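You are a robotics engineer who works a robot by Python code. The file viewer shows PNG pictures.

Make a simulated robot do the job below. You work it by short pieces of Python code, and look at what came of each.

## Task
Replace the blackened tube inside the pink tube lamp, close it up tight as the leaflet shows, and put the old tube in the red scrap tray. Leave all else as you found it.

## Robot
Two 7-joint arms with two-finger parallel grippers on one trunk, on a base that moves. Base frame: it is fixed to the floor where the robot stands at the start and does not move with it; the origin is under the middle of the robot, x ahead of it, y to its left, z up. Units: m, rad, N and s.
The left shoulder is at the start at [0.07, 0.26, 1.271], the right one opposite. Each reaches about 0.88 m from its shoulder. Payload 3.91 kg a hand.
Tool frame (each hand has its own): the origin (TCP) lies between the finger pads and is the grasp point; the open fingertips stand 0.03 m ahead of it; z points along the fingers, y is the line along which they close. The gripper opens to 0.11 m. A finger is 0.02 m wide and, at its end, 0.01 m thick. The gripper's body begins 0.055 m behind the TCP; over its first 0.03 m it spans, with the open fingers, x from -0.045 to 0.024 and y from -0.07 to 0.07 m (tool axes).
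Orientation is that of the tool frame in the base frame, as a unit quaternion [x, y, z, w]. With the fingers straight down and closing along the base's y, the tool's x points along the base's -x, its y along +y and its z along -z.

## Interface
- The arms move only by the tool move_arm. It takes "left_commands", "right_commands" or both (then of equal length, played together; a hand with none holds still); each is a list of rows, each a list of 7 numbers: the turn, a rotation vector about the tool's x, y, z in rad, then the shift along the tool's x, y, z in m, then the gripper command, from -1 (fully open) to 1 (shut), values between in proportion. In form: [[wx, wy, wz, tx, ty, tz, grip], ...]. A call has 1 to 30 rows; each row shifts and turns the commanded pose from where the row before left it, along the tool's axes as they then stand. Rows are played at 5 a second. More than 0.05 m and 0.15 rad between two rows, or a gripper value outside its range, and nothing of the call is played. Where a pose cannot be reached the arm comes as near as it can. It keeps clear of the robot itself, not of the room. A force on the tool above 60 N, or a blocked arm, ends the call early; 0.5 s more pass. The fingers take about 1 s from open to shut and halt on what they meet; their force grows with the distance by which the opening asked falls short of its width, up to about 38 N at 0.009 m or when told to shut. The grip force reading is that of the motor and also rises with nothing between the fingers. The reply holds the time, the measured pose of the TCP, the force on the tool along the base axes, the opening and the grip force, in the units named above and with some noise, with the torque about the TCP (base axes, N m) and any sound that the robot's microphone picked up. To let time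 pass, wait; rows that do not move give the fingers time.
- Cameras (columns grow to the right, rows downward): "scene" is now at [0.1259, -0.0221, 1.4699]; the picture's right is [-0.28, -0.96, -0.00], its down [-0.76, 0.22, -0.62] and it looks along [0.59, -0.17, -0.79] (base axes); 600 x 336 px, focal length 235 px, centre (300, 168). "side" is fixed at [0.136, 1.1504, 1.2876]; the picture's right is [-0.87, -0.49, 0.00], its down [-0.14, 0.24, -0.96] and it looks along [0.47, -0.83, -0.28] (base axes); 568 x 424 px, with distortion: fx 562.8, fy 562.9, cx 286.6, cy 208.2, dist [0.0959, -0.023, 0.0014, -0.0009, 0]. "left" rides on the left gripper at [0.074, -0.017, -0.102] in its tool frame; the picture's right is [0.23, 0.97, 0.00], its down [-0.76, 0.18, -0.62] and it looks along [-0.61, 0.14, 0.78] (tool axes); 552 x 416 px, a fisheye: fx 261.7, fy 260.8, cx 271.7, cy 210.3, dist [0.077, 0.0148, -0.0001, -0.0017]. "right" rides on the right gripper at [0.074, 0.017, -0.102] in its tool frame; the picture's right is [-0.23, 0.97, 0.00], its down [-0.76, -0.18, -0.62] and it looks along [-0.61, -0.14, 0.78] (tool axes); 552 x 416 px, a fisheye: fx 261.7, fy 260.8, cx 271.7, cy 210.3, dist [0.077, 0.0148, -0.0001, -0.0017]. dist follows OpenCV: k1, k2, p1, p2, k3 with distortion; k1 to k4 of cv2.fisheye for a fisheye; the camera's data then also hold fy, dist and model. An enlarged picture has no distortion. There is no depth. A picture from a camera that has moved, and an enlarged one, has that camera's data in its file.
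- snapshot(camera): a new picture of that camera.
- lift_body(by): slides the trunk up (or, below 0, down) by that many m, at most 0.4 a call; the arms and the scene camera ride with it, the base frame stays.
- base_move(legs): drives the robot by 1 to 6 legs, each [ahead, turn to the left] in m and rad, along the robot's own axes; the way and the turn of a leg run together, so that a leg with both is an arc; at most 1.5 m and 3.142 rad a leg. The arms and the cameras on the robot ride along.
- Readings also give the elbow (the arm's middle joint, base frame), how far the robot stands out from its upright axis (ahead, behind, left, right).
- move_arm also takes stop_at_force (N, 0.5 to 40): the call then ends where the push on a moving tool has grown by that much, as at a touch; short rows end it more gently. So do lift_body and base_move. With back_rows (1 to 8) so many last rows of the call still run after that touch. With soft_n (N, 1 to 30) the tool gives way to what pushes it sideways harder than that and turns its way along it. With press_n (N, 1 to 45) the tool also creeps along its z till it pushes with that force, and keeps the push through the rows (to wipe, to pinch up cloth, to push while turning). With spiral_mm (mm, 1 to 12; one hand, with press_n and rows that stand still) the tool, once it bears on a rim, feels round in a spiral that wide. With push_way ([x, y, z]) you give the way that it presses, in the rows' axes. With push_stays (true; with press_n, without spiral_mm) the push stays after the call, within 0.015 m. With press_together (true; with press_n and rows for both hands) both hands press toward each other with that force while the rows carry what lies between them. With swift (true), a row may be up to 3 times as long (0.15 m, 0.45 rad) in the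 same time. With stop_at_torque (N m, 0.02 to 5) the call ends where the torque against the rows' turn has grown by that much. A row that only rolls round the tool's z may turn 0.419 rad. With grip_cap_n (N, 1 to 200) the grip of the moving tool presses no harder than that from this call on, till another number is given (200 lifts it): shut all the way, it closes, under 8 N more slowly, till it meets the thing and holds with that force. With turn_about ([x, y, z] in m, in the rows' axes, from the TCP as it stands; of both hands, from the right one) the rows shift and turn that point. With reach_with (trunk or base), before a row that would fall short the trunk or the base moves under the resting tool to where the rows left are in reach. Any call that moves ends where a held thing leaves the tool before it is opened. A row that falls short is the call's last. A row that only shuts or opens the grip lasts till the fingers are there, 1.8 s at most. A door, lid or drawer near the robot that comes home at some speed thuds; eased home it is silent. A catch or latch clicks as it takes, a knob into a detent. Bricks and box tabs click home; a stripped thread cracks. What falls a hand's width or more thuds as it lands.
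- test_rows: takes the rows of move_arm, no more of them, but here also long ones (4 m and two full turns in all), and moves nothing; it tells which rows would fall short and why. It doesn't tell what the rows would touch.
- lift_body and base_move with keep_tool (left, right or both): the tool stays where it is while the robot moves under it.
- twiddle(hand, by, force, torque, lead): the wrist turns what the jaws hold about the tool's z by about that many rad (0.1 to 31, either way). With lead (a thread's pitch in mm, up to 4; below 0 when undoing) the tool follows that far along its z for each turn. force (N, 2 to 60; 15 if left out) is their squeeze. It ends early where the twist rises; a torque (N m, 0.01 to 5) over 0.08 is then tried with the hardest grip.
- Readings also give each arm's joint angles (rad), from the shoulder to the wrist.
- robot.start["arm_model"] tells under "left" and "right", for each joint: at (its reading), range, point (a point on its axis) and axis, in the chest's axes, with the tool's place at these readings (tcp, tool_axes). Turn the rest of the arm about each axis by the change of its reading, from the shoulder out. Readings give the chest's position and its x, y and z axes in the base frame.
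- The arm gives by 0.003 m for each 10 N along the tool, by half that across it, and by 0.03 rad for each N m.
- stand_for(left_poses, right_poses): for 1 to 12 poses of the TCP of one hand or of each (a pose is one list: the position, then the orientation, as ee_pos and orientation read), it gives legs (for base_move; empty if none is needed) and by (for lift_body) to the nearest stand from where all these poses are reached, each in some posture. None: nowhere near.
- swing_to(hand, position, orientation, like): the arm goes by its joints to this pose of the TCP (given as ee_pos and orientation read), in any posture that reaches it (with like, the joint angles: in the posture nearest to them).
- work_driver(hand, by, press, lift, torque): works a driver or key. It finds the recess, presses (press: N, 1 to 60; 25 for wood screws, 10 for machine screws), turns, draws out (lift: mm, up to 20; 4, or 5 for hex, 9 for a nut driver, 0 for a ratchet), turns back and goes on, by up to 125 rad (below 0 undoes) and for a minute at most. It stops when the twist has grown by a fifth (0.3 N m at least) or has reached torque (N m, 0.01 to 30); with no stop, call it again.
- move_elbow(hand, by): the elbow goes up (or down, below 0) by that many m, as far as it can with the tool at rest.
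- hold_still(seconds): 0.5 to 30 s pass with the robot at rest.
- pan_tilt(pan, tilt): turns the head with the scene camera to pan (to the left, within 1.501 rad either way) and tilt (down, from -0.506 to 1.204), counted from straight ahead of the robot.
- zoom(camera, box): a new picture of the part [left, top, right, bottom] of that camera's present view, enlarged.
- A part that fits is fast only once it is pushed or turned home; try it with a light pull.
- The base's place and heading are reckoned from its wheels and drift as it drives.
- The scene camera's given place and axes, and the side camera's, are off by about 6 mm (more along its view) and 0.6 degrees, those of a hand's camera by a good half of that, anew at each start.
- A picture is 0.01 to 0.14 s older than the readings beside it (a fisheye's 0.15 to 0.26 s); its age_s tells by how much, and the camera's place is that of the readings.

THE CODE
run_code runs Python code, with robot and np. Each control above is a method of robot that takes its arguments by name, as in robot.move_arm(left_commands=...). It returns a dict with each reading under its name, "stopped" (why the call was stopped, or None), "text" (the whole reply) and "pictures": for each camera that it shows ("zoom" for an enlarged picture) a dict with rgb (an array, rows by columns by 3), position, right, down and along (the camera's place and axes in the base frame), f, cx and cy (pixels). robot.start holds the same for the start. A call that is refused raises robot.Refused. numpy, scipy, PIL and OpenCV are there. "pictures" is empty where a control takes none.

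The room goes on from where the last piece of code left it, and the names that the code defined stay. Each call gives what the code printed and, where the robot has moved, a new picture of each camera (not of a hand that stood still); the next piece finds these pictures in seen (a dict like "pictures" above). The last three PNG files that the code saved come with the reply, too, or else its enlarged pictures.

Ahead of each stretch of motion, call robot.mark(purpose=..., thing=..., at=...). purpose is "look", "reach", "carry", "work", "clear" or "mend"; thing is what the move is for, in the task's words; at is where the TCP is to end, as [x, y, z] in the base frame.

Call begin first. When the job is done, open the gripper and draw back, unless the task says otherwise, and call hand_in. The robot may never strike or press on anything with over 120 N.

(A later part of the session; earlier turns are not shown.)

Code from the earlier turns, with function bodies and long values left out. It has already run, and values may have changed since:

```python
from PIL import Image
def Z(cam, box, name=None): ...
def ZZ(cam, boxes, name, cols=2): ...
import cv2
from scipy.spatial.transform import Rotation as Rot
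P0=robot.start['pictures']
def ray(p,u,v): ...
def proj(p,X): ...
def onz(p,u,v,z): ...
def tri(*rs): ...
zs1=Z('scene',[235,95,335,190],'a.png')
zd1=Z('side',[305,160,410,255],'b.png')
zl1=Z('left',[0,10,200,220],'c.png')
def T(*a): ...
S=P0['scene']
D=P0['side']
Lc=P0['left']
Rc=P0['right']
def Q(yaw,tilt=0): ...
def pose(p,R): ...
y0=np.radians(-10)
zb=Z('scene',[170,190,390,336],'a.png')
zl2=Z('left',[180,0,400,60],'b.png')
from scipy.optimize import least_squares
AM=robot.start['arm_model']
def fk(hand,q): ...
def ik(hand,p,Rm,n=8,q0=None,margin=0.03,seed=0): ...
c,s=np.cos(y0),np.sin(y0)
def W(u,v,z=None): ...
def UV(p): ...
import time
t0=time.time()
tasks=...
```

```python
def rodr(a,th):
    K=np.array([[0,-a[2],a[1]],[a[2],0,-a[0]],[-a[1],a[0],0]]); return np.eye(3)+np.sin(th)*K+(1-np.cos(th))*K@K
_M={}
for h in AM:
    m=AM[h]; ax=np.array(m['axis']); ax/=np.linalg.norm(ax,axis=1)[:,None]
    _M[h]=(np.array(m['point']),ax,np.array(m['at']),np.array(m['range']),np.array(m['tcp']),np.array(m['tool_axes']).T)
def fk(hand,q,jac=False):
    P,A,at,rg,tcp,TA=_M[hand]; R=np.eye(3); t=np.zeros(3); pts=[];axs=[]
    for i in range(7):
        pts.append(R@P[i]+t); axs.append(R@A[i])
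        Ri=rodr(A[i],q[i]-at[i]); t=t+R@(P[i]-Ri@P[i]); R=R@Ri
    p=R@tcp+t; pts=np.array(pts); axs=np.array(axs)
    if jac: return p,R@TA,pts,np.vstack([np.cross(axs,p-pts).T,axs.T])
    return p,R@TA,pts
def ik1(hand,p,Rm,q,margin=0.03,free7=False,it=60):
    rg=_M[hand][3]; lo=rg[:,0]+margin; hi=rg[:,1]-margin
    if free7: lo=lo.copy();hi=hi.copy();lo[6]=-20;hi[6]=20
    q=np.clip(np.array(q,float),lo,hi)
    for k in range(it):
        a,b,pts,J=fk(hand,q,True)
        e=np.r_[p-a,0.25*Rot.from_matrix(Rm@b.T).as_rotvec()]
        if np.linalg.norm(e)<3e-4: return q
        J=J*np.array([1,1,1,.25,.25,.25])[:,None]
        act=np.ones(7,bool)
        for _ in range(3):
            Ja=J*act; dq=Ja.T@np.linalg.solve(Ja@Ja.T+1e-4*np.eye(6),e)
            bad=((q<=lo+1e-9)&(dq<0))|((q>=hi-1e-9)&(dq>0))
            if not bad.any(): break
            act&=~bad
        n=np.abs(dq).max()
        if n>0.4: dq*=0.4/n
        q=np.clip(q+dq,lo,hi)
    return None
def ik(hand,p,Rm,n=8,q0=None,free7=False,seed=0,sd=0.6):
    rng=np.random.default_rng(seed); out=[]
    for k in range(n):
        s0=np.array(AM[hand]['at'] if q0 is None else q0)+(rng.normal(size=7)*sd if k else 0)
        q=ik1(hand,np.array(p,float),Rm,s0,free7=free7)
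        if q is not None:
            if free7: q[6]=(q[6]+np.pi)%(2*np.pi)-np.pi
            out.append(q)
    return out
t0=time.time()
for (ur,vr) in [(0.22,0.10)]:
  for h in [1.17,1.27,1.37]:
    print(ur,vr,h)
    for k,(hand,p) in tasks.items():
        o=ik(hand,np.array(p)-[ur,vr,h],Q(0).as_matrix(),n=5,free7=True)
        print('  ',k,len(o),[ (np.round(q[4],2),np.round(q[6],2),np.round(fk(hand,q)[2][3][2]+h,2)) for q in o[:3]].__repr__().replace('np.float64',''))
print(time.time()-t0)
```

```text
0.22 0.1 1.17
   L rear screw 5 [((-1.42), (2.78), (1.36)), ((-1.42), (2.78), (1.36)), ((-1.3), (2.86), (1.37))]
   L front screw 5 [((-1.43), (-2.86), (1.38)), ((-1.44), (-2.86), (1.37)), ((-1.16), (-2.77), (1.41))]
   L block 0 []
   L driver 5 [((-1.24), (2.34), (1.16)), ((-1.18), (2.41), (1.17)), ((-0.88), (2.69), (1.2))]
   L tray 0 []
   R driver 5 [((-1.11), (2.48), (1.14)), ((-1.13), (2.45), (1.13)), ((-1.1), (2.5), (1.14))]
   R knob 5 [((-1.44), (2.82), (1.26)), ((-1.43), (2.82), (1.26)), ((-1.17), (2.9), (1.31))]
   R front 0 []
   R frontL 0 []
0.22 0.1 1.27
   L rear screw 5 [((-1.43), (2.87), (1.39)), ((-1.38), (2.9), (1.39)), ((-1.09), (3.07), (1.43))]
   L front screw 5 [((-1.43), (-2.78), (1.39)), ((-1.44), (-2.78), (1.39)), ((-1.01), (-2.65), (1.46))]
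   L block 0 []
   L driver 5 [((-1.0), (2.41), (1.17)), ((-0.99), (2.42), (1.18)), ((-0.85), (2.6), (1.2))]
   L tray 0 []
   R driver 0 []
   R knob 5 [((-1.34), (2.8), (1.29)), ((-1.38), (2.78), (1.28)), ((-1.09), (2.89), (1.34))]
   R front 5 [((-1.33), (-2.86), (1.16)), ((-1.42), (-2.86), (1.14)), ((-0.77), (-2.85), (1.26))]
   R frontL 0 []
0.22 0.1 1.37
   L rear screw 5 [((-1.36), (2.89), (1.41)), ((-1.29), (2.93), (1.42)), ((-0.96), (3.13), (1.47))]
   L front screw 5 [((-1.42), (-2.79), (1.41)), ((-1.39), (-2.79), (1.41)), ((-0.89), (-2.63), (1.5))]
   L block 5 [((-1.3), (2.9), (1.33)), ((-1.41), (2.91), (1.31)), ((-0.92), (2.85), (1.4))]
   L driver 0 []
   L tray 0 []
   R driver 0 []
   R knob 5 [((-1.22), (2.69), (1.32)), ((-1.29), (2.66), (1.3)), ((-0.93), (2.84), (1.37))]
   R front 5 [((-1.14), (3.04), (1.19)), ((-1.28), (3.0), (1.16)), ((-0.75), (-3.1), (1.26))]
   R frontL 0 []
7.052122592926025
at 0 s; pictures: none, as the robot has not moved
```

```python
robot.mark(purpose='reach',thing='screwdriver and pink tube lamp',at=[0.614,0.123,1.227])
r=robot.lift_body(by=0.12); print(r['text'])
z=Z('scene',[215,110,335,200],'a.png')
```

```text
time: 2.1
left_ee_pos: [0.6123, 0.1233, 1.2251]
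left_orientation: [0.0, 1.0, 0.0, 0.0]
left_ft_force: [0.0, -0.2, -0.8]
left_wrist_torque: [0.01, -0.03, 0.01]
left_grip_width: 0.1097
left_grasp_force: 0.1
left_joint angles: [1.894, 0.14, -1.874, 1.18, -1.457, 0.393, 2.585]
left_elbow: [0.4319, 0.285, 1.4981]
right_ee_pos: [0.428, -0.2824, 1.1813]
right_orientation: [-0.002, 1.0, 0.001, -0.002]
right_ft_force: [-1.6, 0.4, 0.0]
right_wrist_torque: [-0.02, -0.01, 0.02]
right_grip_width: 0.11
right_grasp_force: 0.0
right_joint angles: [1.866, 0.78, -1.759, 2.232, -1.457, 0.18, 3.009]
right_elbow: [0.3482, -0.5053, 1.4669]
trunk travel left (down, up): [-0.901, 0.039]
robot x, y, heading: [-0.0015, -0.0015, 0.002]
stands out: [0.666, 0.284, 0.362, 0.576]
chest position: [0.001, -0.0003, 1.3881]
chest axes: [[1.0, 0.0, -0.0005], [0.0, 1.0, 0.0001], [0.0005, -0.0001, 1.0]]
head pan, tilt: [-0.283, 0.908]
at 2 s; pictures: scene, right, left, side, a.png
```

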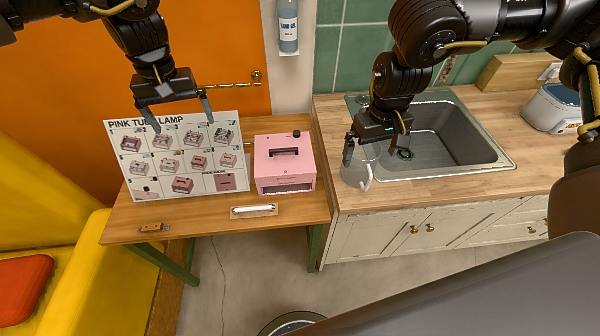

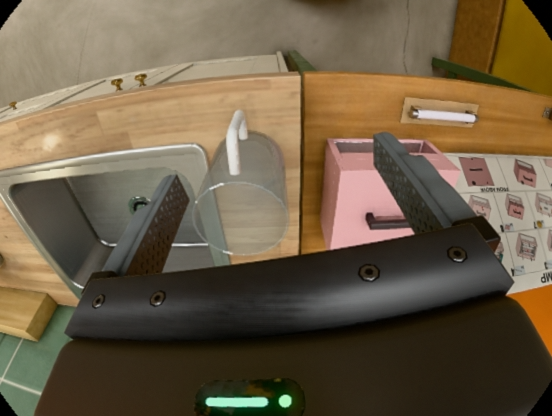

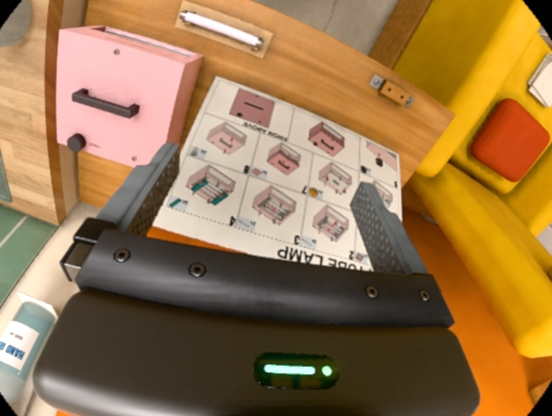

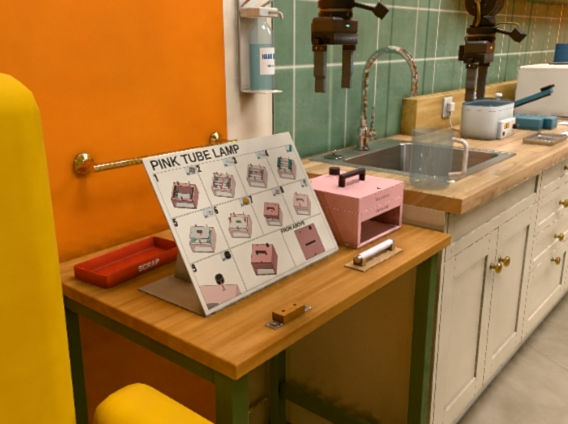

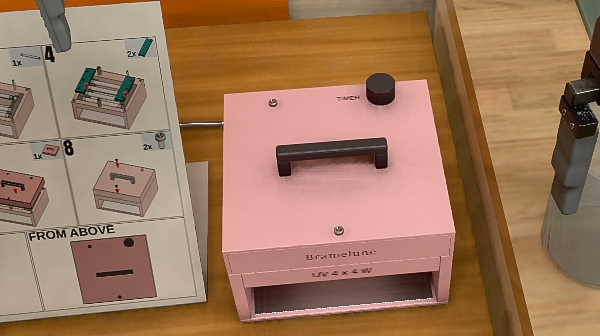

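```python
S1=seen['scene'];R1=seen['right'];L1=seen['left']
X,e=T((z,200,124),(zs1,152,99)); print(X,UV(X),e)
for zz in (0.825,0.84,0.86): print(zz,UV(onz(z,200,124,zz)),UV(onz(zs1,152,99,zz)))
X,e=T((z,224,93),(zs1,175,54));print('lamp RL',X,UV(X),e)
X,e=T((z,339,231),(zs1,295,187));print('front screw',X,UV(X),e)
X,e=T((R1,240,217),(D,432,132));print('jug rim',X,UV(X),e)
ZZ('left',[[60,130,200,240],[170,60,410,270]],'a.png')
```

```text
[ 0.8957 -0.0042  0.828 ] [0.8828 0.1514 0.828 ] [0.0001, 0.0001]
0.825 [0.8858 0.1519 0.825 ] [0.8863 0.1523 0.825 ]
0.84 [0.871  0.1489 0.84  ] [0.8687 0.1487 0.84  ]
0.86 [0.8511 0.1449 0.86  ] [0.8452 0.144  0.86  ]
lamp RL [ 0.8115 -0.038   0.9483] [0.8058 0.1035 0.9483] [0.0002, 0.0002]
front screw [ 0.5976 -0.108   0.9565] [ 0.6072 -0.0026  0.9565] [0.0001, 0.0001]
jug rim [ 0.5358 -0.3432  1.0562] [ 0.5872 -0.2449  1.0562] [0.0047, 0.0047]
at 2 s; pictures: a.png
```

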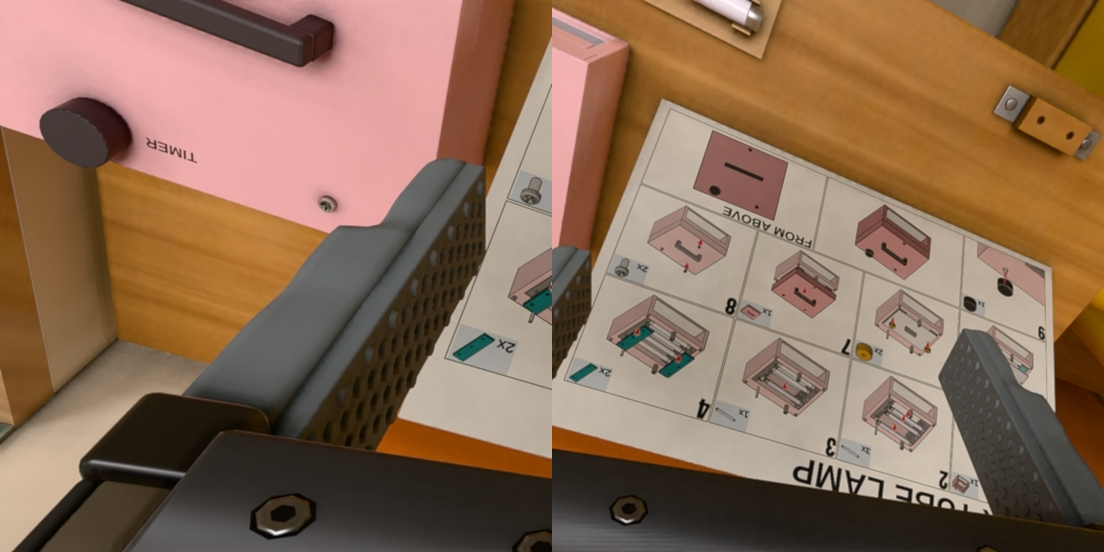

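```python
for uv in [(366,179),(381,178),(80,212),(98,211),(394,174),(408,156)]: print(uv,UV(onz(zb,*uv,0)))
for uv in [(237,335),(280,290),(345,270),(400,280),(418,291)]:
    print([np.round(np.linalg.norm(onz(zb,*uv,zz)[:2]),3) for zz in (0.1,0.2,0.3)])
# reach map of straight-down grips: radial distance from the shoulder vs height below the shoulder
for az in (-60,-30,0,20):
    print('left arm azimuth',az)
    for dz in (-0.55,-0.45,-0.35,-0.25,-0.15):
        row=''
        for rr in np.arange(0.2,0.72,0.03):
            p=np.array([0.07+rr*np.cos(np.radians(az)),0.26+rr*np.sin(np.radians(az)),dz])
            row+='#' if ik('left',p,Q(0).as_matrix(),n=2,free7=True) else '.'
        print('  ',dz,row)
print(np.arange(0.2,0.72,0.03))
```

```text
(366, 179) [ 0.5133 -0.0937  0.    ]
(381, 178) [ 0.5115 -0.1327  0.    ]
(80, 212) [0.5123 0.6278 0.    ]
(98, 211) [0.5099 0.5834 0.    ]
(394, 174) [ 0.5177 -0.1678  0.    ]
(408, 156) [ 0.559  -0.2122  0.    ]
[np.float64(0.303), np.float64(0.288), np.float64(0.272)]
[np.float64(0.308), np.float64(0.294), np.float64(0.28)]
[np.float64(0.304), np.float64(0.291), np.float64(0.278)]
[np.float64(0.302), np.float64(0.289), np.float64(0.275)]
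[np.float64(0.299), np.float64(0.285), np.float64(0.271)]
left arm azimuth -60
   -0.55 ##########........
   -0.45 ########..........
   -0.35 ..#####...........
   -0.25 ...#####..........
   -0.15 ...######.........
left arm azimuth -30
   -0.55 ############......
   -0.45 ##############....
   -0.35 ..############....
   -0.25 ...############...
   -0.15 ...############...
left arm azimuth 0
   -0.55 #############.....
   -0.45 ##############....
   -0.35 ..#############...
   -0.25 ...############...
   -0.15 ...############...
left arm azimuth 20
   -0.55 #############.....
   -0.45 ##############....
   -0.35 ..#############...
   -0.25 ...############...
   -0.15 ....###########...
[0.2  0.23 0.26 0.29 0.32 0.35 0.38 0.41 0.44 0.47 0.5  0.53 0.56 0.59
 0.62 0.65 0.68 0.71]
at 2 s; pictures: none, as the robot has not moved
```

```python
def RT(zdir,xdir):
    z=np.array(zdir,float);z/=np.linalg.norm(z);x=np.array(xdir,float);x=x-z*(x@z);x/=np.linalg.norm(x);return np.column_stack([x,np.cross(z,x),z])
dn=RT([0,0,-1],[-1,0,0])
tasks={'Lrear':('left',(0.77,0.055,1.11),dn),'Lfront':('left',(0.607,0.0,1.11),dn),'Lblock':('left',(0.51,0.46,1.0),dn),'Ltray':('left',(0.92,0.45,0.86),dn),
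'Rdrv':('right',(0.88,0.22,0.84),RT([0,0.5,-0.866],[0,-1,0])),'Rlidset':('right',(0.93,-0.02,0.89),dn),'RstudR':('right',(0.70,-0.085,0.93),dn),'RstudL':('right',(0.70,0.085,0.93),dn),'Rtube':('right',(0.54,0.125,0.845),dn),'Rfront':('right',(0.54,-0.06,0.84),dn),'RfrontL':('right',(0.54,0.3,0.84),dn),'Rcounter':('right',(0.80,-0.25,0.93),dn)}
def feas(st,hand,p,Rm,hs=(1.13,1.23,1.33,1.42),n=2):
    ur,vr,hd=st; Rz=Rot.from_euler('z',-np.radians(hd)).as_matrix()
    return ''.join('#' if ik(hand,Rz@(np.array(p)-[ur,vr,h]),Rz@Rm,n=n,free7=True) else '.' for h in hs)
t0=time.time()
for st in [(0.24,0.10,0),(0.27,0.14,0),(0.27,0.14,-10),(0.30,0.17,-10),(0.27,0.14,10)]:
    print(st,' '.join(k+':'+feas(st,*v) for k,v in tasks.items()))
print(time.time()-t0)
```

```text
(0.24, 0.1, 0) Lrear:#### Lfront:#### Lblock:...# Ltray:##.. Rdrv:##.. Rlidset:##.. RstudR:#### RstudL:#### Rtube:#### Rfront:.### RfrontL:.... Rcounter:####
(0.27, 0.14, 0) Lrear:#### Lfront:##.. Lblock:.... Ltray:###. Rdrv:###. Rlidset:###. RstudR:#### RstudL:#### Rtube:#### Rfront:..## RfrontL:...# Rcounter:####
(0.27, 0.14, -10) Lrear:#### Lfront:#### Lblock:.... Ltray:#### Rdrv:#... Rlidset:.... RstudR:#### RstudL:#### Rtube:#### Rfront:.### RfrontL:.... Rcounter:####
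(0.3, 0.17, -10) Lrear:#### Lfront:#### Lblock:.... Ltray:#### Rdrv:##.. Rlidset:###. RstudR:#### RstudL:#### Rtube:#### Rfront:.### RfrontL:...# Rcounter:####
(0.27, 0.14, 10) Lrear:.... Lfront:.... Lblock:...# Ltray:##.. Rdrv:#### Rlidset:#### RstudR:#### RstudL:#### Rtube:#### Rfront:..## RfrontL:..## Rcounter:####
16.015645027160645
at 2 s; pictures: none, as the robot has not moved
```

```python
def arc(st,a,t):
    x,y,h=st
    if abs(t)<1e-9: return (x+a*np.cos(h),y+a*np.sin(h),h)
    R_=a/t; return (x+R_*(np.sin(h+t)-np.sin(h)),y-R_*(np.cos(h+t)-np.cos(h)),h+t)
st0=(-0.0015,-0.0015,0.002); goal=np.r_[W(0.25,0.11),y0]
f=lambda v:np.array(arc(arc(st0,v[0],v[1]),v[0],v[2]))-goal
v=least_squares(f,[0.14,0.5,-0.7]).x; print(v)
robot.mark(purpose='reach',thing='pink tube lamp',at=list(W(0.864,0.233,1.225)))
r=robot.base_move(legs=[[float(v[0]),float(v[1])],[float(v[0]),float(v[2])]]); print(r['text'])
```

```text
[ 0.1402  0.5718 -0.7483]
time: 6.7
left_ee_pos: [0.895, 0.0807, 1.2268]
left_orientation: [0.09, 0.996, 0.0, 0.0]
left_ft_force: [-0.5, 0.3, 0.1]
left_wrist_torque: [0.01, 0.02, -0.03]
left_grip_width: 0.1097
left_grasp_force: 0.1
left_joint angles: [1.892, 0.138, -1.873, 1.175, -1.461, 0.393, 2.581]
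left_elbow: [0.7479, 0.2692, 1.5008]
right_ee_pos: [0.6402, -0.2852, 1.1809]
right_orientation: [0.089, 0.996, 0.001, -0.001]
right_ft_force: [-0.3, -0.6, 0.2]
right_wrist_torque: [-0.06, -0.01, -0.02]
right_grip_width: 0.11
right_grasp_force: 0.1
right_joint angles: [1.864, 0.78, -1.758, 2.234, -1.459, 0.18, 3.011]
right_elbow: [0.5234, -0.4904, 1.4691]
trunk travel left (down, up): [-0.899, 0.041]
robot x, y, heading: [0.2698, 0.072, -0.184]
stands out: [0.666, 0.284, 0.361, 0.576]
chest position: [0.2723, 0.0674, 1.3894]
chest axes: [[0.9837, -0.18, -0.0003], [0.18, 0.9837, 0.0001], [0.0003, -0.0002, 1.0]]
head pan, tilt: [-0.283, 0.908]
at 7 s; pictures: scene, right, left, side
```

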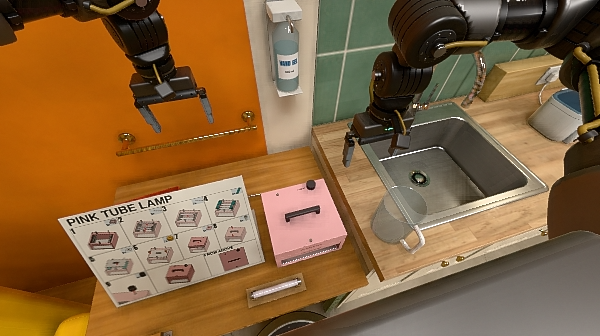

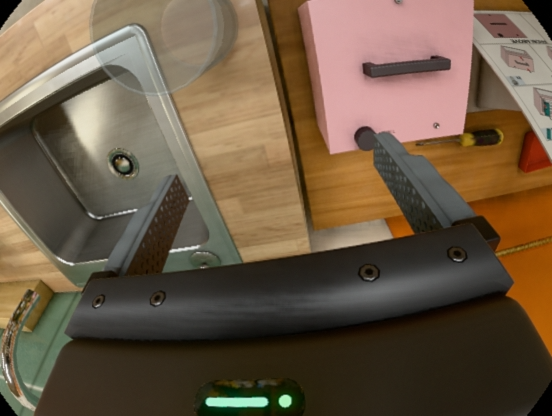

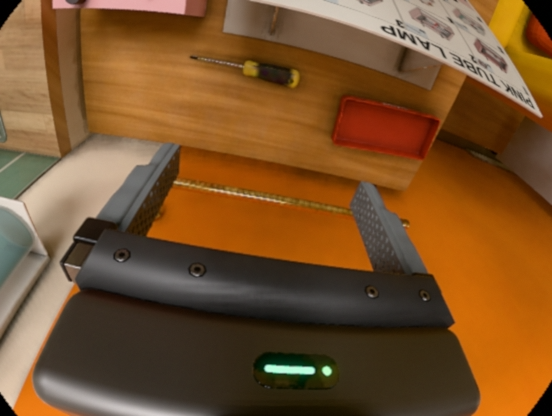

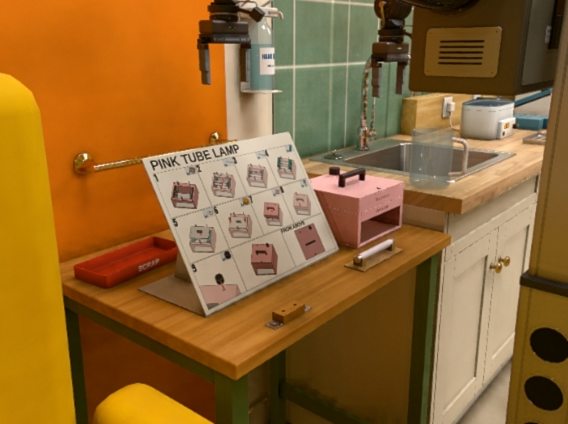

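```python
S2=seen['scene'];R2=seen['right'];L2=seen['left'];D2=seen['side']; st2=r
a1=Z('left',[180,20,320,120],'a.png')
a2=Z('right',[400,105,520,170],'b.png')
a3=Z('scene',[245,165,365,275],'c.png')
```

```text
at 7 s; pictures: a.png, b.png, c.png
```

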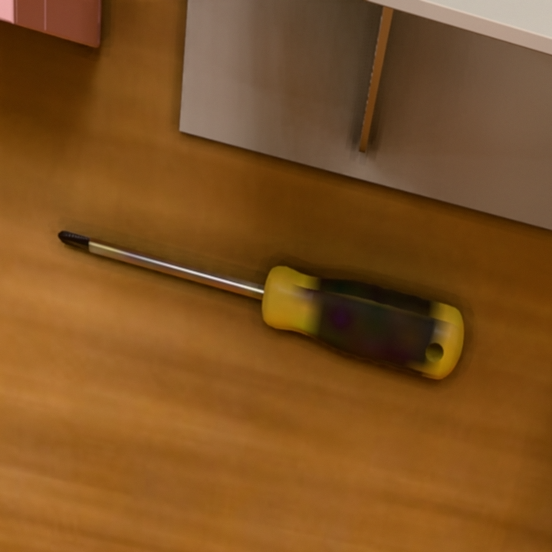

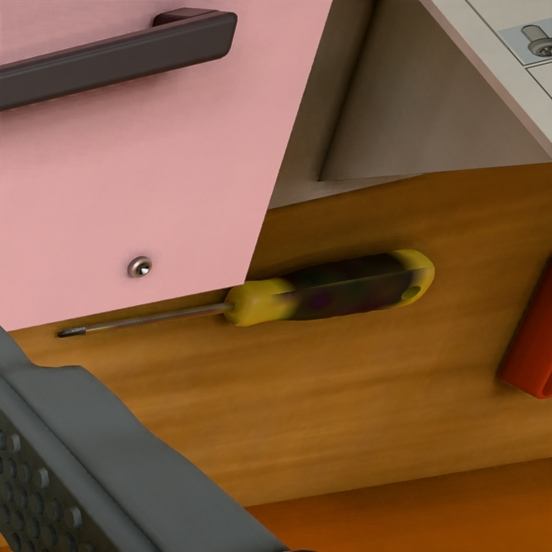

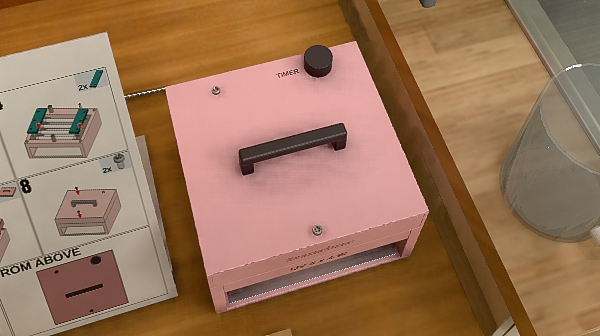

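```python
for i in range(4):
    s_=robot.snapshot(camera='left'); p=s_['pictures']['left']
    print({k:v for k,v in s_.items() if k not in('pictures',)} if i==0 else '',p['position'],p['along'],p['right'])
def tool_of(r,hand):
    return np.array(r[hand+'_ee_pos']),Rot.from_quat(r[hand+'_orientation']).as_matrix()
for hand,r_,pp in [('left',robot.start,P0['left']),('left',st2,L2),('right',robot.start,P0['right']),('right',st2,R2)]:
    p,R=tool_of(r_,hand)
    print(hand,R.T@(pp['position']-p),R.T@pp['right'],R.T@pp['down'],R.T@pp['along'])
print([m for m in dir(robot) if not m.startswith('_')])
```

```text
{'stopped': None, 'text': 'taken', 'taken': ''} [0.8194 0.0766 1.3279] [ 0.6212  0.0315 -0.783 ] [-0.0487  0.9988  0.0016]
 [0.8194 0.0766 1.3279] [ 0.6212  0.0315 -0.783 ] [-0.0487  0.9988  0.0016]
 [0.8194 0.0766 1.3279] [ 0.6212  0.0315 -0.783 ] [-0.0487  0.9988  0.0016]
 [0.8194 0.0766 1.3279] [ 0.6212  0.0315 -0.783 ] [-0.0487  0.9988  0.0016]
left [ 0.0773 -0.0157 -0.101 ] [0.2268 0.9739 0.0003] [-0.7608  0.1773 -0.6243] [-0.6081  0.1414  0.7813]
left [ 0.0736 -0.0176 -0.1011] [ 0.227   0.9739 -0.0016] [-0.7628  0.1767 -0.622 ] [-0.6055  0.1423  0.783 ]
right [ 0.074   0.0172 -0.1004] [-0.2274  0.9738  0.0007] [-0.7602 -0.1771 -0.6252] [-0.6087 -0.1428  0.7805]
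right [ 0.0729  0.0173 -0.1014] [-0.2267  0.9739 -0.0019] [-0.7617 -0.1786 -0.623 ] [-0.607  -0.1399  0.7823]
['Refused', 'start']
at 7 s; pictures: none, as the robot has not moved
```

```python
from PIL import ImageDraw
MOUNT={}
for hand,sg in (('left',1),('right',-1)):
    rt=np.array([0.227*sg,0.9739,0]); al=np.array([-0.607,0.1415*sg,0.782]); rt/=np.linalg.norm(rt); al=al-rt*(al@rt); al/=np.linalg.norm(al)
    MOUNT[hand]=(np.array([0.074,-0.017*sg,-0.102]),np.column_stack([rt,np.cross(al,rt),al]))
def camR(p):
    M=np.column_stack([p['right'],p['down'],p['along']]); U,_,V=np.linalg.svd(M); return U@V
def tool_from_cam(hand,p):
    t,Rc_=MOUNT[hand]; R=camR(p)@Rc_.T; return p['position']-R@t,R
def show(p,name,pts=(),lines=(),scale=1,grid=False):
    im=Image.fromarray(p['rgb']).resize((p['rgb'].shape[1]*scale,p['rgb'].shape[0]*scale),Image.LANCZOS); d=ImageDraw.Draw(im)
    for X in pts:
        u,v=(proj(p,X)+0.5)*scale-0.5; d.line([u-4,v,u+4,v],fill=(255,0,0)); d.line([u,v-4,u,v+4],fill=(255,0,0))
    for A,B in lines:
        uv=[tuple((proj(p,np.array(A)*(1-t)+np.array(B)*t)+0.5)*scale-0.5) for t in np.linspace(0,1,8)]; d.line(uv,fill=(0,255,0))
    if name: im.save(name)
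    return im
def mont(ims,name,cols=2):
    h=max(i.size[1] for i in ims); w=max(i.size[0] for i in ims); rows=(len(ims)+cols-1)//cols
    M=Image.new('RGB',(cols*w,rows*h))
    for k,i in enumerate(ims): M.paste(i,((k%cols)*w,(k//cols)*h))
    M.save(name)
fl1=Z('left',[115,130,205,240]); fl2=Z('left',[335,170,425,270])
fr1=Z('right',[115,165,205,275]); fr2=Z('right',[362,120,462,230])
ims=[]
for hand,p,w in (('left',fl1,0.1097),('left',fl2,0.1097),('right',fr1,0.11),('right',fr2,0.11)):
    t,R=tool_from_cam(hand,p)
    pts=[t+R@np.array([x,y*w/2,zz]) for x in(-.01,.01) for y in (-1,1) for zz in (0.03,0)]
    ims.append(show(p,None,pts))
mont(ims,'a.png')
```

```text
at 7 s; pictures: a.png
```

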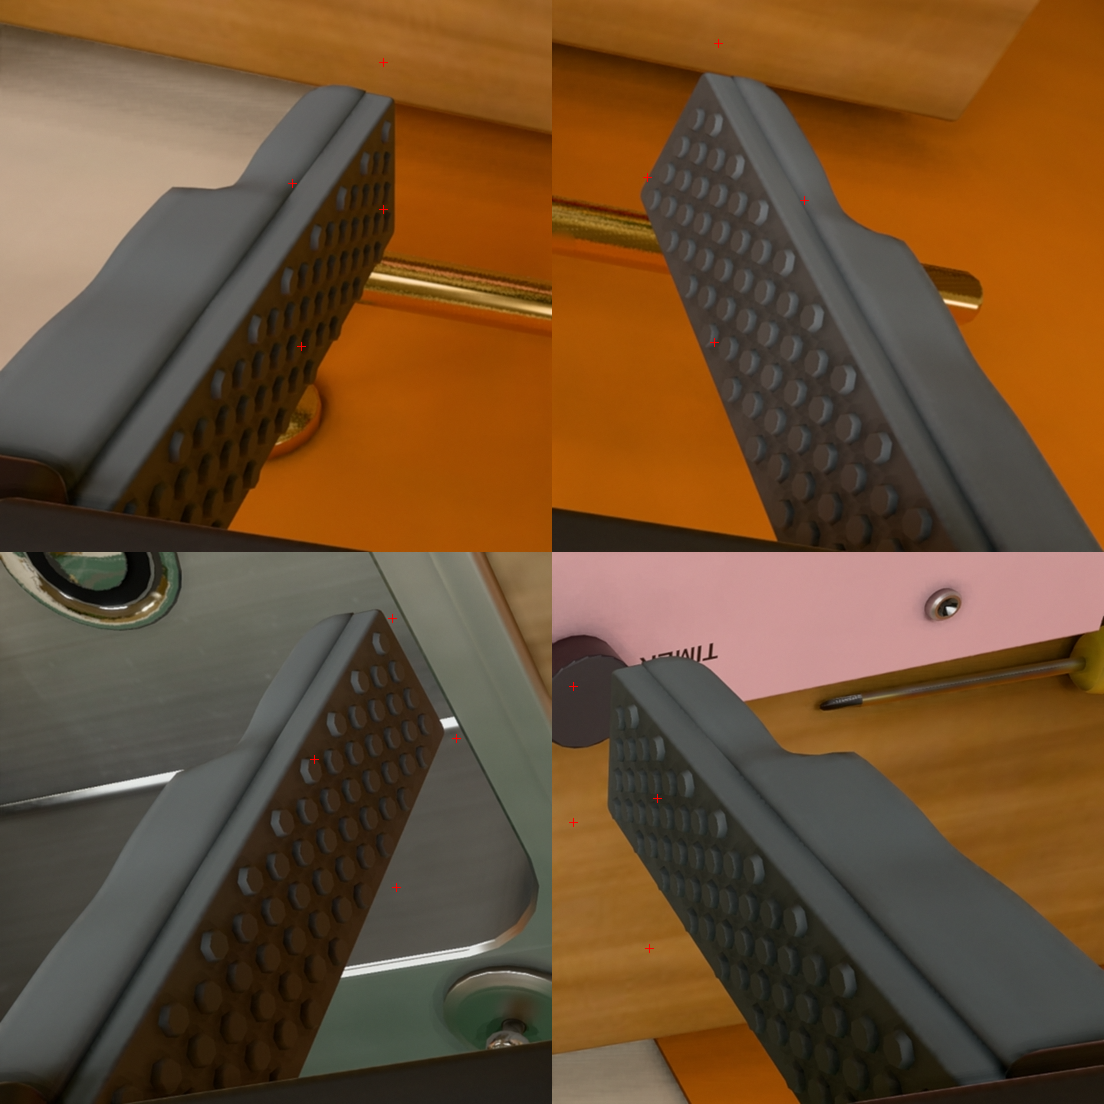

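```python
b1=Z('right',[290,0,490,170],'a.png')
b2=Z('left',[40,0,260,170],'b.png')
b3=Z('left',[310,40,470,200],'c.png')
```

```text
at 7 s; pictures: a.png, b.png, c.png
```

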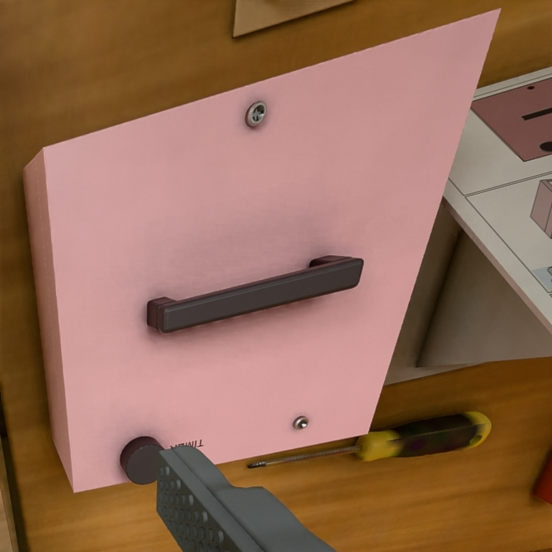

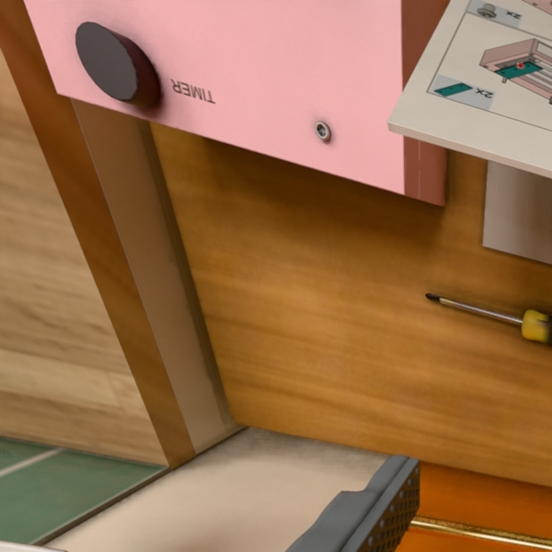

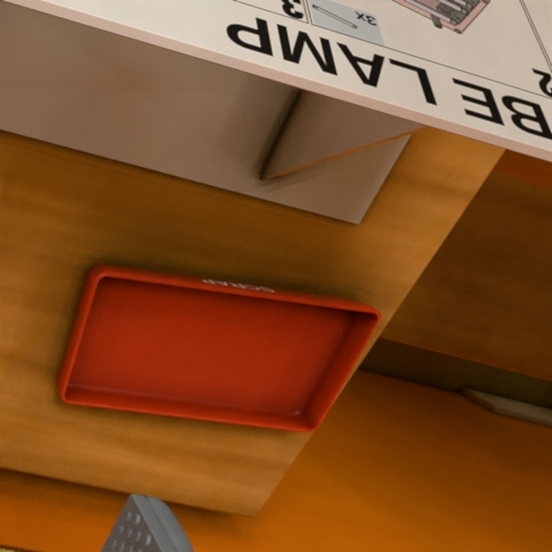

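```python
c1=Z('scene',[255,172,355,272],'a.png')
c2=Z('scene',[230,255,330,315],'b.png')
c3=Z('scene',[40,140,330,336],'c.png')
```

```text
at 7 s; pictures: a.png, b.png, c.png
```

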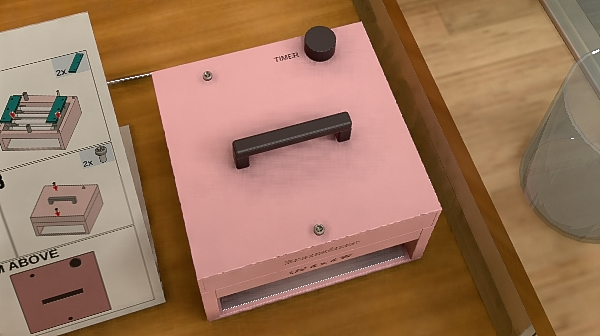

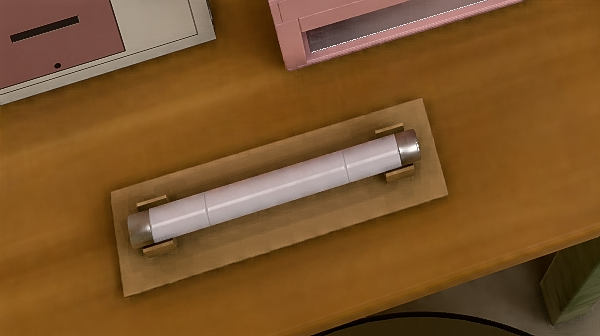

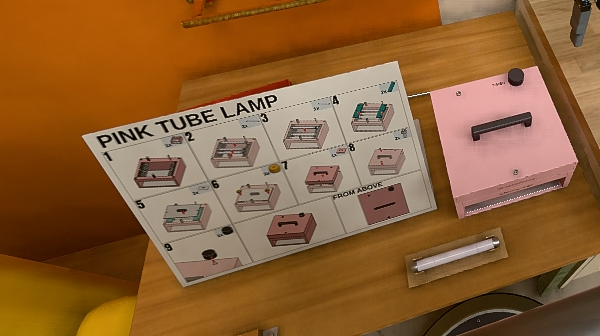

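```python
OBS=[]; FOBS=[]
def add(cam,stand,p,sig=1.0,**pts):
    q={k:v for k,v in p.items() if k!='rgb'}
    for n,uv in pts.items(): OBS.append((cam,stand,q,n,np.array(uv,float),sig))
add('right',1,b1,FL=(500,9),FR=(44,147),RL=(369,434),RR=(74,492),SF=(257,113),SR=(301,423),DT=(248,466),CRR=(233,37))
add('left',1,b2,RR=(57,93),RL=(404,194),SR=(322,130),KT=(106,60),DT=(426,296),PC=(483,245))
add('scene',1,c1,FL=(197,280),FR=(441,209),RL=(152,73),RR=(361,22),SF=(319,229),SR=(207,75),KT=(320,39))
add('scene',1,c2,CRL=(111,192),CRR=(422,97),CFR=(448,194),CFL=(124,296))
add('left',1,a1,DT=(58,236),PC=(180,130))
add('right',1,a2,DT=(56,334),SR=(140,266),RL=(245,283))
add('scene',0,zs1,FL=(170,209),FR=(420,189),RL=(175,54),RR=(388,41),SF=(295,187),SR=(226,62),KT=(340,40))
add('scene',0,z,FL=(222,252),FR=(454,232),RL=(224,93),RR=(426,80),SF=(339,230),SR=(273,102),KT=(380,82))
add('left',0,zl1,FL=(409,396),FR=(108,269),RR=(207,495),SF=(277,356),SR=(354,525),KT=(238,500),CFR=(397,268),CRR=(394,324),CFL=(543,347),CRL=(529,389))
add('side',0,zd1,FL=(294,170),FR=(489,95),SF=(378,120),SR=(75,93),KT=(183,34))
def addf(hand,p,w,sy,near,far):
    q={k:v for k,v in p.items() if k!='rgb'}
    FOBS.append((hand,q,w,sy,1,np.array(near,float))); FOBS.append((hand,q,w,sy,-1,np.array(far,float)))
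addf('left',fl1,0.1097,-1,(394,98),(395,240)); addf('left',fl2,0.1097,1,(154,71),(88,197))
addf('right',fr1,0.11,-1,(381,56),(444,181)); addf('right',fr2,0.11,1,(60,116),(56,257))
CAMS=['left','right','scene','side']
CAL={k:np.zeros(6) for k in CAMS}; PTS={}; DRIFT=np.zeros(3); FG=np.array([0.01,0.03,0.0])
def corr(cam,p,cal=None,stand=1,drift=None):
    d=CAL[cam] if cal is None else cal
    R=camR(p); pos=p['position']+R@d[:3]; R=R@Rot.from_rotvec(d[3:]).as_matrix()
    if stand==0:
        dr=DRIFT if drift is None else drift
        Rz=rodr([0,0,1],dr[2]); c0=np.array([0.7,-0.1,0]); pos=Rz@(pos-c0)+c0+[dr[0],dr[1],0]; R=Rz@R
    q=dict(p); q.update(position=pos,right=R[:,0],down=R[:,1],along=R[:,2]); return q
EXTRA=[]
def BA(verbose=True):
    global DRIFT,FG
    names=sorted({o[3] for o in OBS})
    for n in names:
        if n not in PTS:
            rs=[ray(corr(o[0],o[2],stand=o[1]),*o[4]) for o in OBS if o[3]==n]
            PTS[n]=tri(*rs)[0] if len(rs)>1 else rs[0][0]+0.3*rs[0][1]
    pics={}
    for o in OBS: pics.setdefault((o[0],tuple(np.round(o[2]['position'],4)),tuple(np.round(o[2]['along'],4))),len(pics))
    pk=[pics[(o[0],tuple(np.round(o[2]['position'],4)),tuple(np.round(o[2]['along'],4)))] for o in OBS]
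    nP=len(names); ni={n:i for i,n in enumerate(names)}
    x0=np.r_[np.concatenate([CAL[k] for k in CAMS]),DRIFT,FG,np.concatenate([PTS[n] for n in names]),np.zeros(6*len(pics))]
    Rs=np.array([camR(o[2]) for o in OBS]); Ps=np.array([o[2]['position'] for o in OBS]); ci=np.array([CAMS.index(o[0]) for o in OBS]); s0=np.array([o[1]==0 for o in OBS])
    K=np.array([[o[2]['f'],o[2]['cx'],o[2]['cy']] for o in OBS]); UVs=np.array([o[4] for o in OBS]); sg=np.array([o[5] for o in OBS]); pi=np.array([ni[o[3]] for o in OBS]); pk=np.array(pk)
    def res(x,parts=False):
        cal=x[:24].reshape(4,6); dr=x[24:27]; fg=x[27:30]; X=x[30:30+3*nP].reshape(-1,3); pe=x[30+3*nP:].reshape(-1,6)
        d=cal[ci]+pe[pk]
        pos=Ps+np.einsum('nij,nj->ni',Rs,d[:,:3]); R=Rs@Rot.from_rotvec(d[:,3:]).as_matrix()
        Rz=rodr([0,0,1],dr[2]); c0=np.array([0.7,-0.1,0])
        pos[s0]=(pos[s0]-c0)@Rz.T+c0+[dr[0],dr[1],0]; R[s0]=Rz@R[s0]
        cc=np.einsum('nji,nj->ni',R,X[pi]-pos)
        e=(K[:,1:]+K[:,:1]*cc[:,:2]/cc[:,2:]-UVs)
        ef=[]
        for hand,q,w,sy,sx,uv in FOBS:
            t,Rm=MOUNT[hand]; dd=cal[CAMS.index(hand)]
            cc=(Rm@Rot.from_rotvec(dd[3:]).as_matrix()).T@(np.array([sx*fg[0],sy*(w/2+fg[2]),fg[1]])-t-Rm@dd[:3])
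            ef.append(np.array([q['cx'],q['cy']])+q['f']*cc[:2]/cc[2]-uv)
        ef=np.array(ef)
        if parts: return e,ef
        pr=np.r_[(cal[:2]/np.array([.003]*3+[.005]*3)).ravel(),(cal[2:]/np.array([.006,.006,.01]+[.009]*3)).ravel(),dr/[.01,.01,.01],(fg-[0.01,0.03,0])/[.001,.0005,.0005],(pe/np.array([.0003]*3+[.0005]*3)).ravel()]
        ex=[g({n:X[ni[n]] for n in names},cal) for g in EXTRA]
        return np.r_[(e/sg[:,None]).ravel(),ef.ravel()/1.5,pr,np.concatenate(ex) if ex else []]
    r_=least_squares(res,x0,x_scale=0.001,loss='soft_l1',f_scale=2)
    x=r_.x
    for i,k in enumerate(CAMS): CAL[k]=x[6*i:6*i+6]
    DRIFT=x[24:27];FG=x[27:30]
    C=np.linalg.inv(r_.jac.T@r_.jac); sd=np.sqrt(np.diag(C))
    for n in names: PTS[n]=x[30+3*ni[n]:33+3*ni[n]]
    e,ef=res(x,True)
    if verbose:
        for i,k in enumerate(CAMS): print(k,CAL[k],'sd',sd[6*i:6*i+6])
        print('drift',DRIFT,'fg',FG,'rms',np.sqrt((e**2).mean()),np.sqrt((ef**2).mean()))
        for o,ee in zip(OBS,e):
            if np.abs(ee).max()>2.5*o[5]: print('  big',o[0],o[1],o[3],ee)
    return {n:sd[30+3*ni[n]:33+3*ni[n]] for n in names}
def lid_con(P,cal):
    a=[P[k] for k in('FL','FR','RR','RL')]
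    return np.r_[[(a[i][2]-a[0][2])/0.0002 for i in (1,2,3)],(a[0]+a[2]-a[1]-a[3])[:2]/0.0002,(a[1]-a[0])@(a[3]-a[0])/0.2/0.0002,(P['SF'][2]-P['SR'][2])/0.0002,[(P[k][2]-P['CRR'][2])/0.0002 for k in('CFL','CFR','CRL')],(P['PC'][2]-P['CRR'][2])/0.001]
EXTRA.append(lid_con)
sd=BA()
for n in PTS: print(n,PTS[n],UV(PTS[n]),sd[n])
```

```text
code22:66: RuntimeWarning: invalid value encountered in sqrt
  C=np.linalg.inv(r_.jac.T@r_.jac); sd=np.sqrt(np.diag(C))
left [0. 0. 0. 0. 0. 0.] sd [0.     0.     0.0002 0.0039 0.0029 0.0039]
right [0. 0. 0. 0. 0. 0.] sd [0.0014 0.0009 0.002  0.0042 0.0042 0.0041]
scene [0. 0. 0. 0. 0. 0.] sd [0.0035 0.0038 0.0031 0.0047 0.0045 0.0045]
side [0. 0. 0. 0. 0. 0.] sd [0.0051 0.0053 0.0084 0.0039 0.0039 0.0064]
drift [0. 0. 0.] fg [0.01 0.03 0.  ] rms 5.7844705138836146 21.53366388710368
  big right 1 FL [-4.9133 16.9201]
  big right 1 FR [ 1.4712 20.0587]
  big right 1 RL [0.7938 7.3265]
  big right 1 RR [ 2.1154 10.4287]
  big right 1 SF [-2.1015 18.4154]
  big right 1 SR [0.1418 7.5788]
  big right 1 DT [-2.2765  3.3295]
  big right 1 CRR [-0.7008 13.2564]
  big left 1 RR [-5.1278 -1.8964]
  big left 1 RL [-4.7284 -8.9674]
  big left 1 SR [-2.8673 -8.0281]
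  big left 1 KT [-6.1515  0.1388]
  big left 1 DT [ 1.4071 -3.276 ]
  big scene 1 FL [-3.0752  2.6601]
  big scene 1 FR [-3.7654  1.8332]
  big scene 1 RL [-3.0789  1.5257]
  big scene 1 RR [-4.3755  1.965 ]
  big scene 1 SF [-3.9373  2.3177]
  big scene 1 SR [-2.9073  4.3804]
  big scene 1 KT [-4.0603  1.1614]
  big scene 1 CRL [-1.9171  4.0011]
  big scene 1 CRR [-5.902   6.1077]
  big scene 1 CFL [-1.8507  2.522 ]
  big left 1 DT [ 4.5269 -5.9639]
  big right 1 DT [-1.2428  4.9896]
  big right 1 SR [ 0.5453 13.0032]
  big right 1 RL [ 1.8193 12.6407]
  big scene 0 FL [-1.1238  3.873 ]
  big scene 0 FR [-1.6721  4.5278]
  big scene 0 RL [0.4564 3.2496]
  big scene 0 RR [-0.2796  4.9942]
  big scene 0 SF [-1.0355  3.7531]
  big scene 0 SR [0.1475 5.6878]
  big scene 0 KT [-0.0254  5.4963]
  big scene 0 FL [0.0553 4.5734]
  big scene 0 FR [0.107  4.9365]
  big scene 0 RL [1.204  4.6384]
  big scene 0 RR [0.1637 4.8238]
  big scene 0 SF [-0.7683  4.6503]
  big scene 0 SR [0.2834 6.2351]
  big scene 0 KT [0.9113 5.5252]
  big left 0 FL [-6.2612 -2.4562]
  big left 0 FR [-22.3726 -11.0105]
  big left 0 RR [-7.8083 -0.2196]
  big left 0 SF [-12.7599  -5.1727]
  big left 0 SR [-5.5317  1.8753]
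  big left 0 KT [-8.1617  4.7378]
  big left 0 CRR [-4.3565 -6.1402]
  big side 0 FL [-3.5394 -6.7354]
  big side 0 FR [-1.7907 -3.4699]
  big side 0 SF [-1.3186 -3.2097]
  big side 0 SR [-3.9548 -2.3144]
  big side 0 KT [-4.3157 -0.8273]
CFL [0.5445 0.1129 0.8133] [0.5166 0.2057 0.8133] [0.0025 0.0022 0.0129]
CFR [ 0.5136 -0.0583  0.8073] [0.5159 0.0317 0.8073] [0.0022 0.0022 0.0061]
CRL [0.595  0.1047 0.8039] [0.5678 0.2064 0.8039] [0.0041 0.0023 0.0177]
CRR [ 0.5574 -0.0612  0.8304] [0.5595 0.0365 0.8304] [0.0031 0.0022 0.005 ]
DT [ 0.8675 -0.066   0.8258] [0.8658 0.0856 0.8258] [0.0025 0.0016 0.0045]
FL [ 0.6014 -0.0019  0.9532] [0.5926 0.1025 0.9532] [0.0019 0.0017 0.003 ]
FR [ 0.5653 -0.2067  0.9522] [ 0.5926 -0.1054  0.9522] [0.002  0.0016 0.003 ]
KT [ 0.7526 -0.1909  0.9693] [ 0.7743 -0.0573  0.9693] [0.0018 0.0017 0.0029]
PC [0.8194 0.0766 1.3279] [0.7937 0.2177 1.3279] [0.0007    nan 0.0079]
RL [ 0.7957 -0.0376  0.9564] [0.7902 0.1011 0.9564] [0.0022 0.0015 0.0031]
RR [ 0.763  -0.2427  0.9498] [ 0.7936 -0.1065  0.9498] [0.002  0.0016 0.0031]
SF [ 0.5944 -0.1064  0.9556] [ 0.6039 -0.0015  0.9556] [0.0019 0.0016 0.0028]
SR [ 0.7689 -0.0819  0.9547] [0.7714 0.0528 0.9547] [0.0021 0.0015 0.0027]
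at 7 s; pictures: none, as the robot has not moved
```

```python
PTS['PC']=onz(a1,180,130,0.825)
sd=BA()
for n in PTS: print(n,PTS[n],UV(PTS[n]),sd[n])
```

```text
left [-0.0001 -0.0023 -0.0045  0.0028  0.0004  0.004 ] sd [0.0004 0.0006 0.0014 0.0028 0.0023 0.0015]
right [-0.0013  0.0008  0.0077  0.0031  0.0003 -0.0042] sd [0.0005 0.0005 0.0013 0.0026 0.0026 0.0016]
scene [-0.0025  0.0028  0.005  -0.0093  0.0036 -0.    ] sd [0.0026 0.0022 0.0018 0.0028 0.0034 0.0021]
side [-0.0063  0.0014 -0.0041 -0.0027  0.0042  0.0021] sd [0.0046 0.0041 0.0052 0.0029 0.0033 0.0034]
drift [-0.0021 -0.0017 -0.0053] fg [0.0098 0.0299 0.0003] rms 0.5851219961661871 1.2887240113735332
  big left 0 KT [0.1623 3.2206]
CFL [0.537  0.1125 0.8218] [0.5093 0.204  0.8218] [0.0012 0.0011 0.0025]
CFR [ 0.5053 -0.0536  0.8218] [0.507  0.0349 0.8218] [0.0011 0.0009 0.0025]
CRL [0.5848 0.1032 0.8218] [0.558  0.2032 0.8218] [0.0012 0.0011 0.0025]
CRR [ 0.5535 -0.0629  0.8218] [0.5561 0.0342 0.8218] [0.0011 0.0007 0.0025]
DT [ 0.864  -0.069   0.8224] [0.8629 0.0821 0.8224] [0.0014 0.0008 0.0026]
FL [ 0.5983 -0.003   0.9449] [0.5897 0.1009 0.9449] [0.0009 0.0007 0.0018]
FR [ 0.5605 -0.2084  0.9449] [ 0.5882 -0.1079  0.9449] [0.0009 0.0007 0.0018]
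KT [ 0.745  -0.1915  0.9643] [ 0.7669 -0.0592  0.9643] [0.0011 0.0008 0.0019]
PC [ 0.8204 -0.0064  0.8218] [0.809  0.1362 0.8218] [0.0013 0.0008 0.0027]
RL [ 0.7938 -0.0389  0.945 ] [0.7885 0.0995 0.945 ] [0.0011 0.0007 0.0018]
RR [ 0.756  -0.2443  0.9449] [ 0.787  -0.1093  0.9449] [0.0011 0.0007 0.0018]
SF [ 0.5905 -0.1078  0.9479] [ 0.6003 -0.0037  0.9479] [0.0009 0.0006 0.0018]
SR [ 0.7652 -0.0847  0.9478] [0.7683 0.0495 0.9478] [0.001  0.0006 0.0018]
at 7 s; pictures: none, as the robot has not moved
```

```python
d=(PTS['RL']+PTS['RR']-PTS['FL']-PTS['FR']); y0=np.arctan2(d[1],d[0]); c,s=np.cos(y0),np.sin(y0); print(np.degrees(y0))
RW=rodr([0,0,1],y0)
for n in PTS: print(n,UV(PTS[n]))
A1=corr('left',a1);A2=corr('right',a2);B1=corr('right',b1);B2=corr('left',b2);B3=corr('left',b3);C1=corr('scene',c1);C2=corr('scene',c2);C3=corr('scene',c3)
def TU(*a):
    X,e=T(*a); return UV(X),e
print('shaft root',TU((A1,264,294),(A2,231,307)))
print('handle end',UV(onz(A1,464,343,0.833)),UV(onz(A2,434,270,0.833)))
for a,b in [((282,266),(271,326)),((315,279),(303,334)),((380,287),(362,358)),((448,305),(432,378))]:
    pa,pb=UV(onz(A1,*a,0.832)),UV(onz(A1,*b,0.832)); print(pa,pb,np.linalg.norm(pa-pb))
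print('shaft w',UV(onz(A1,180,267,0.826)),UV(onz(A1,178,277,0.826)))
print('leaflet TR',TU((B2,388,124),(C3,398,61)))
print('leaflet BR',UV(onz(C2,215,40,0.826)),UV(onz(C3,437,209,0.826)),'BL',UV(onz(C3,184,287,0.826)))
print('handle L',TU((B1,363,260),(C1,235,152)),TU((B1,358,284),(C1,232,141)))
print('handle R',TU((B1,163,307),(C1,352,122)),TU((B1,164,333),(C1,349,112)))
print('knob r',UV(onz(C1,305,41,0.9643)),UV(onz(C1,335,37,0.9643)))
for uv in [(95,266),(381,312),(316,430),(58,400)]: print('tray',UV(onz(B3,*uv,0.845)))
print('table RR',UV(onz(B2,235,422,0.82)),'RL',UV(onz(B3,251,516,0.82)), 'edge',UV(onz(C2,600,236,0.82)))
print('counter edge',UV(onz(B2,167,465,0.903)),UV(onz(B2,0,62,0.903)))
print('tube',UV(onz(C2,128,232,0.836)),UV(onz(C2,421,145,0.836)),UV(onz(C2,275,171,0.836)),UV(onz(C2,285,205,0.836)))
print('rib',UV(onz(A1,363,150,0.822)))
```

```text
-10.41039962887442
CFL [0.5079 0.2077 0.8218]
CFR [0.5067 0.0386 0.8218]
CRL [0.5566 0.2072 0.8218]
CRR [0.5558 0.0382 0.8218]
DT [0.8623 0.0883 0.8224]
FL [0.589  0.1051 0.9449]
FR [ 0.5889 -0.1037  0.9449]
KT [ 0.7673 -0.0537  0.9643]
PC [0.808  0.142  0.8218]
RL [0.7878 0.1051 0.945 ]
RR [ 0.7877 -0.1037  0.9449]
SF [0.6003 0.0006 0.9479]
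SR [0.7679 0.055  0.9478]
shaft root (array([0.8632, 0.1902, 0.8301]), [0.0004, 0.0004])
handle end [0.8609 0.2936 0.833 ] [0.8641 0.3026 0.833 ]
[0.8489 0.1972 0.832 ] [0.8757 0.1961 0.832 ] 0.02686032875574445
[0.8506 0.2139 0.832 ] [0.8756 0.2125 0.832 ] 0.025047384831230087
[0.8467 0.2459 0.832 ] [0.8796 0.2443 0.832 ] 0.03294642011188047
[0.8466 0.2809 0.832 ] [0.8806 0.2822 0.832 ] 0.03401151242930869
shaft w [0.8614 0.1478 0.826 ] [0.8658 0.1473 0.826 ]
leaflet TR (array([0.767 , 0.1406, 1.0828]), [0.0006, 0.0006])
leaflet BR [0.6152 0.1401 0.826 ] [0.6157 0.1396 0.826 ] BL [0.6101 0.5574 0.826 ]
handle L (array([0.6721, 0.0519, 0.9751]), [0.0005, 0.0005]) (array([0.6827, 0.0519, 0.9755]), [0.0002, 0.0002])
handle R (array([ 0.6706, -0.051 ,  0.9761]), [0.0006, 0.0006]) (array([ 0.6821, -0.0511,  0.9765]), [0.0012, 0.0012])
knob r [ 0.769  -0.0394  0.9643] [ 0.7655 -0.0678  0.9643]
tray [0.8664 0.3799 0.845 ]
tray [0.8483 0.5992 0.845 ]
tray [0.9433 0.6107 0.845 ]
tray [0.9666 0.3914 0.845 ]
table RR [ 1.0488 -0.1391  0.82  ] RL [1.0452 0.6251 0.82  ] edge [ 0.4661 -0.0308  0.82  ]
counter edge [ 1.0743 -0.1656  0.903 ] [ 0.7806 -0.1692  0.903 ]
tube [0.5325 0.1995 0.836 ] [0.5299 0.0464 0.836 ] [0.5392 0.1223 0.836 ] [0.5223 0.1209 0.836 ]
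rib [0.7962 0.2257 0.822 ]
at 7 s; pictures: none, as the robot has not moved
```

```python
def ortho(p,z,u0,u1,v0,v1,res=0.001,grid=0.05):
    us=np.arange(u1,u0,-res); vs=np.arange(v1,v0,-res)
    U,V=np.meshgrid(us,vs,indexing='ij'); X=np.stack([c*U-s*V,s*U+c*V,np.full_like(U,z)],-1).reshape(-1,3)
    cc=(X-p['position'])@camR(p); f=p['f']; fy=p.get('fy',f)
    if p.get('model')=='fisheye':
        rr=np.hypot(cc[:,0],cc[:,1]); th=np.arctan2(rr,cc[:,2]); k=p['dist']; td=th*(1+k[0]*th**2+k[1]*th**4+k[2]*th**6+k[3]*th**8)
        x=cc[:,0]/rr*td; y=cc[:,1]/rr*td
    else: x=cc[:,0]/cc[:,2]; y=cc[:,1]/cc[:,2]
    mx=(p['cx']+f*x).reshape(U.shape).astype(np.float32); my=(p['cy']+fy*y).reshape(U.shape).astype(np.float32)
    im=Image.fromarray(cv2.remap(p['rgb'],mx,my,cv2.INTER_CUBIC)); d=ImageDraw.Draw(im,'RGBA')
    if grid:
        for g in np.arange(np.ceil(u0/grid)*grid,u1,grid):
            yy=(u1-g)/res; d.line([0,yy,im.size[0],yy],fill=(0,255,255,70)); d.text((2,yy-10),'%.3f'%g,fill=(255,255,0))
        for g in np.arange(np.ceil(v0/grid)*grid,v1,grid):
            xx=(v1-g)/res; d.line([xx,0,xx,im.size[1]],fill=(0,255,255,70)); d.text((xx+2,2),'%.3f'%g,fill=(255,255,0))
    return im
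mont([ortho(corr('right',R2),0.903,0.42,1.1,-0.5,0.15),ortho(corr('scene',S2),0.903,0.42,1.1,-0.5,0.15)],'a.png')
print(TU((corr('right',R2),134,24),(corr('scene',S2),432,218)))
print('jug rim',UV(onz(corr('scene',S2),404,203,1.05)),UV(onz(corr('scene',S2),382,200,1.05)))
```

```text
(array([ 0.5558, -0.3006,  0.9993]), [0.0214, 0.0214])
jug rim [ 0.5906 -0.2438  1.05  ] [ 0.6142 -0.1938  1.05  ]
at 7 s; pictures: a.png
```

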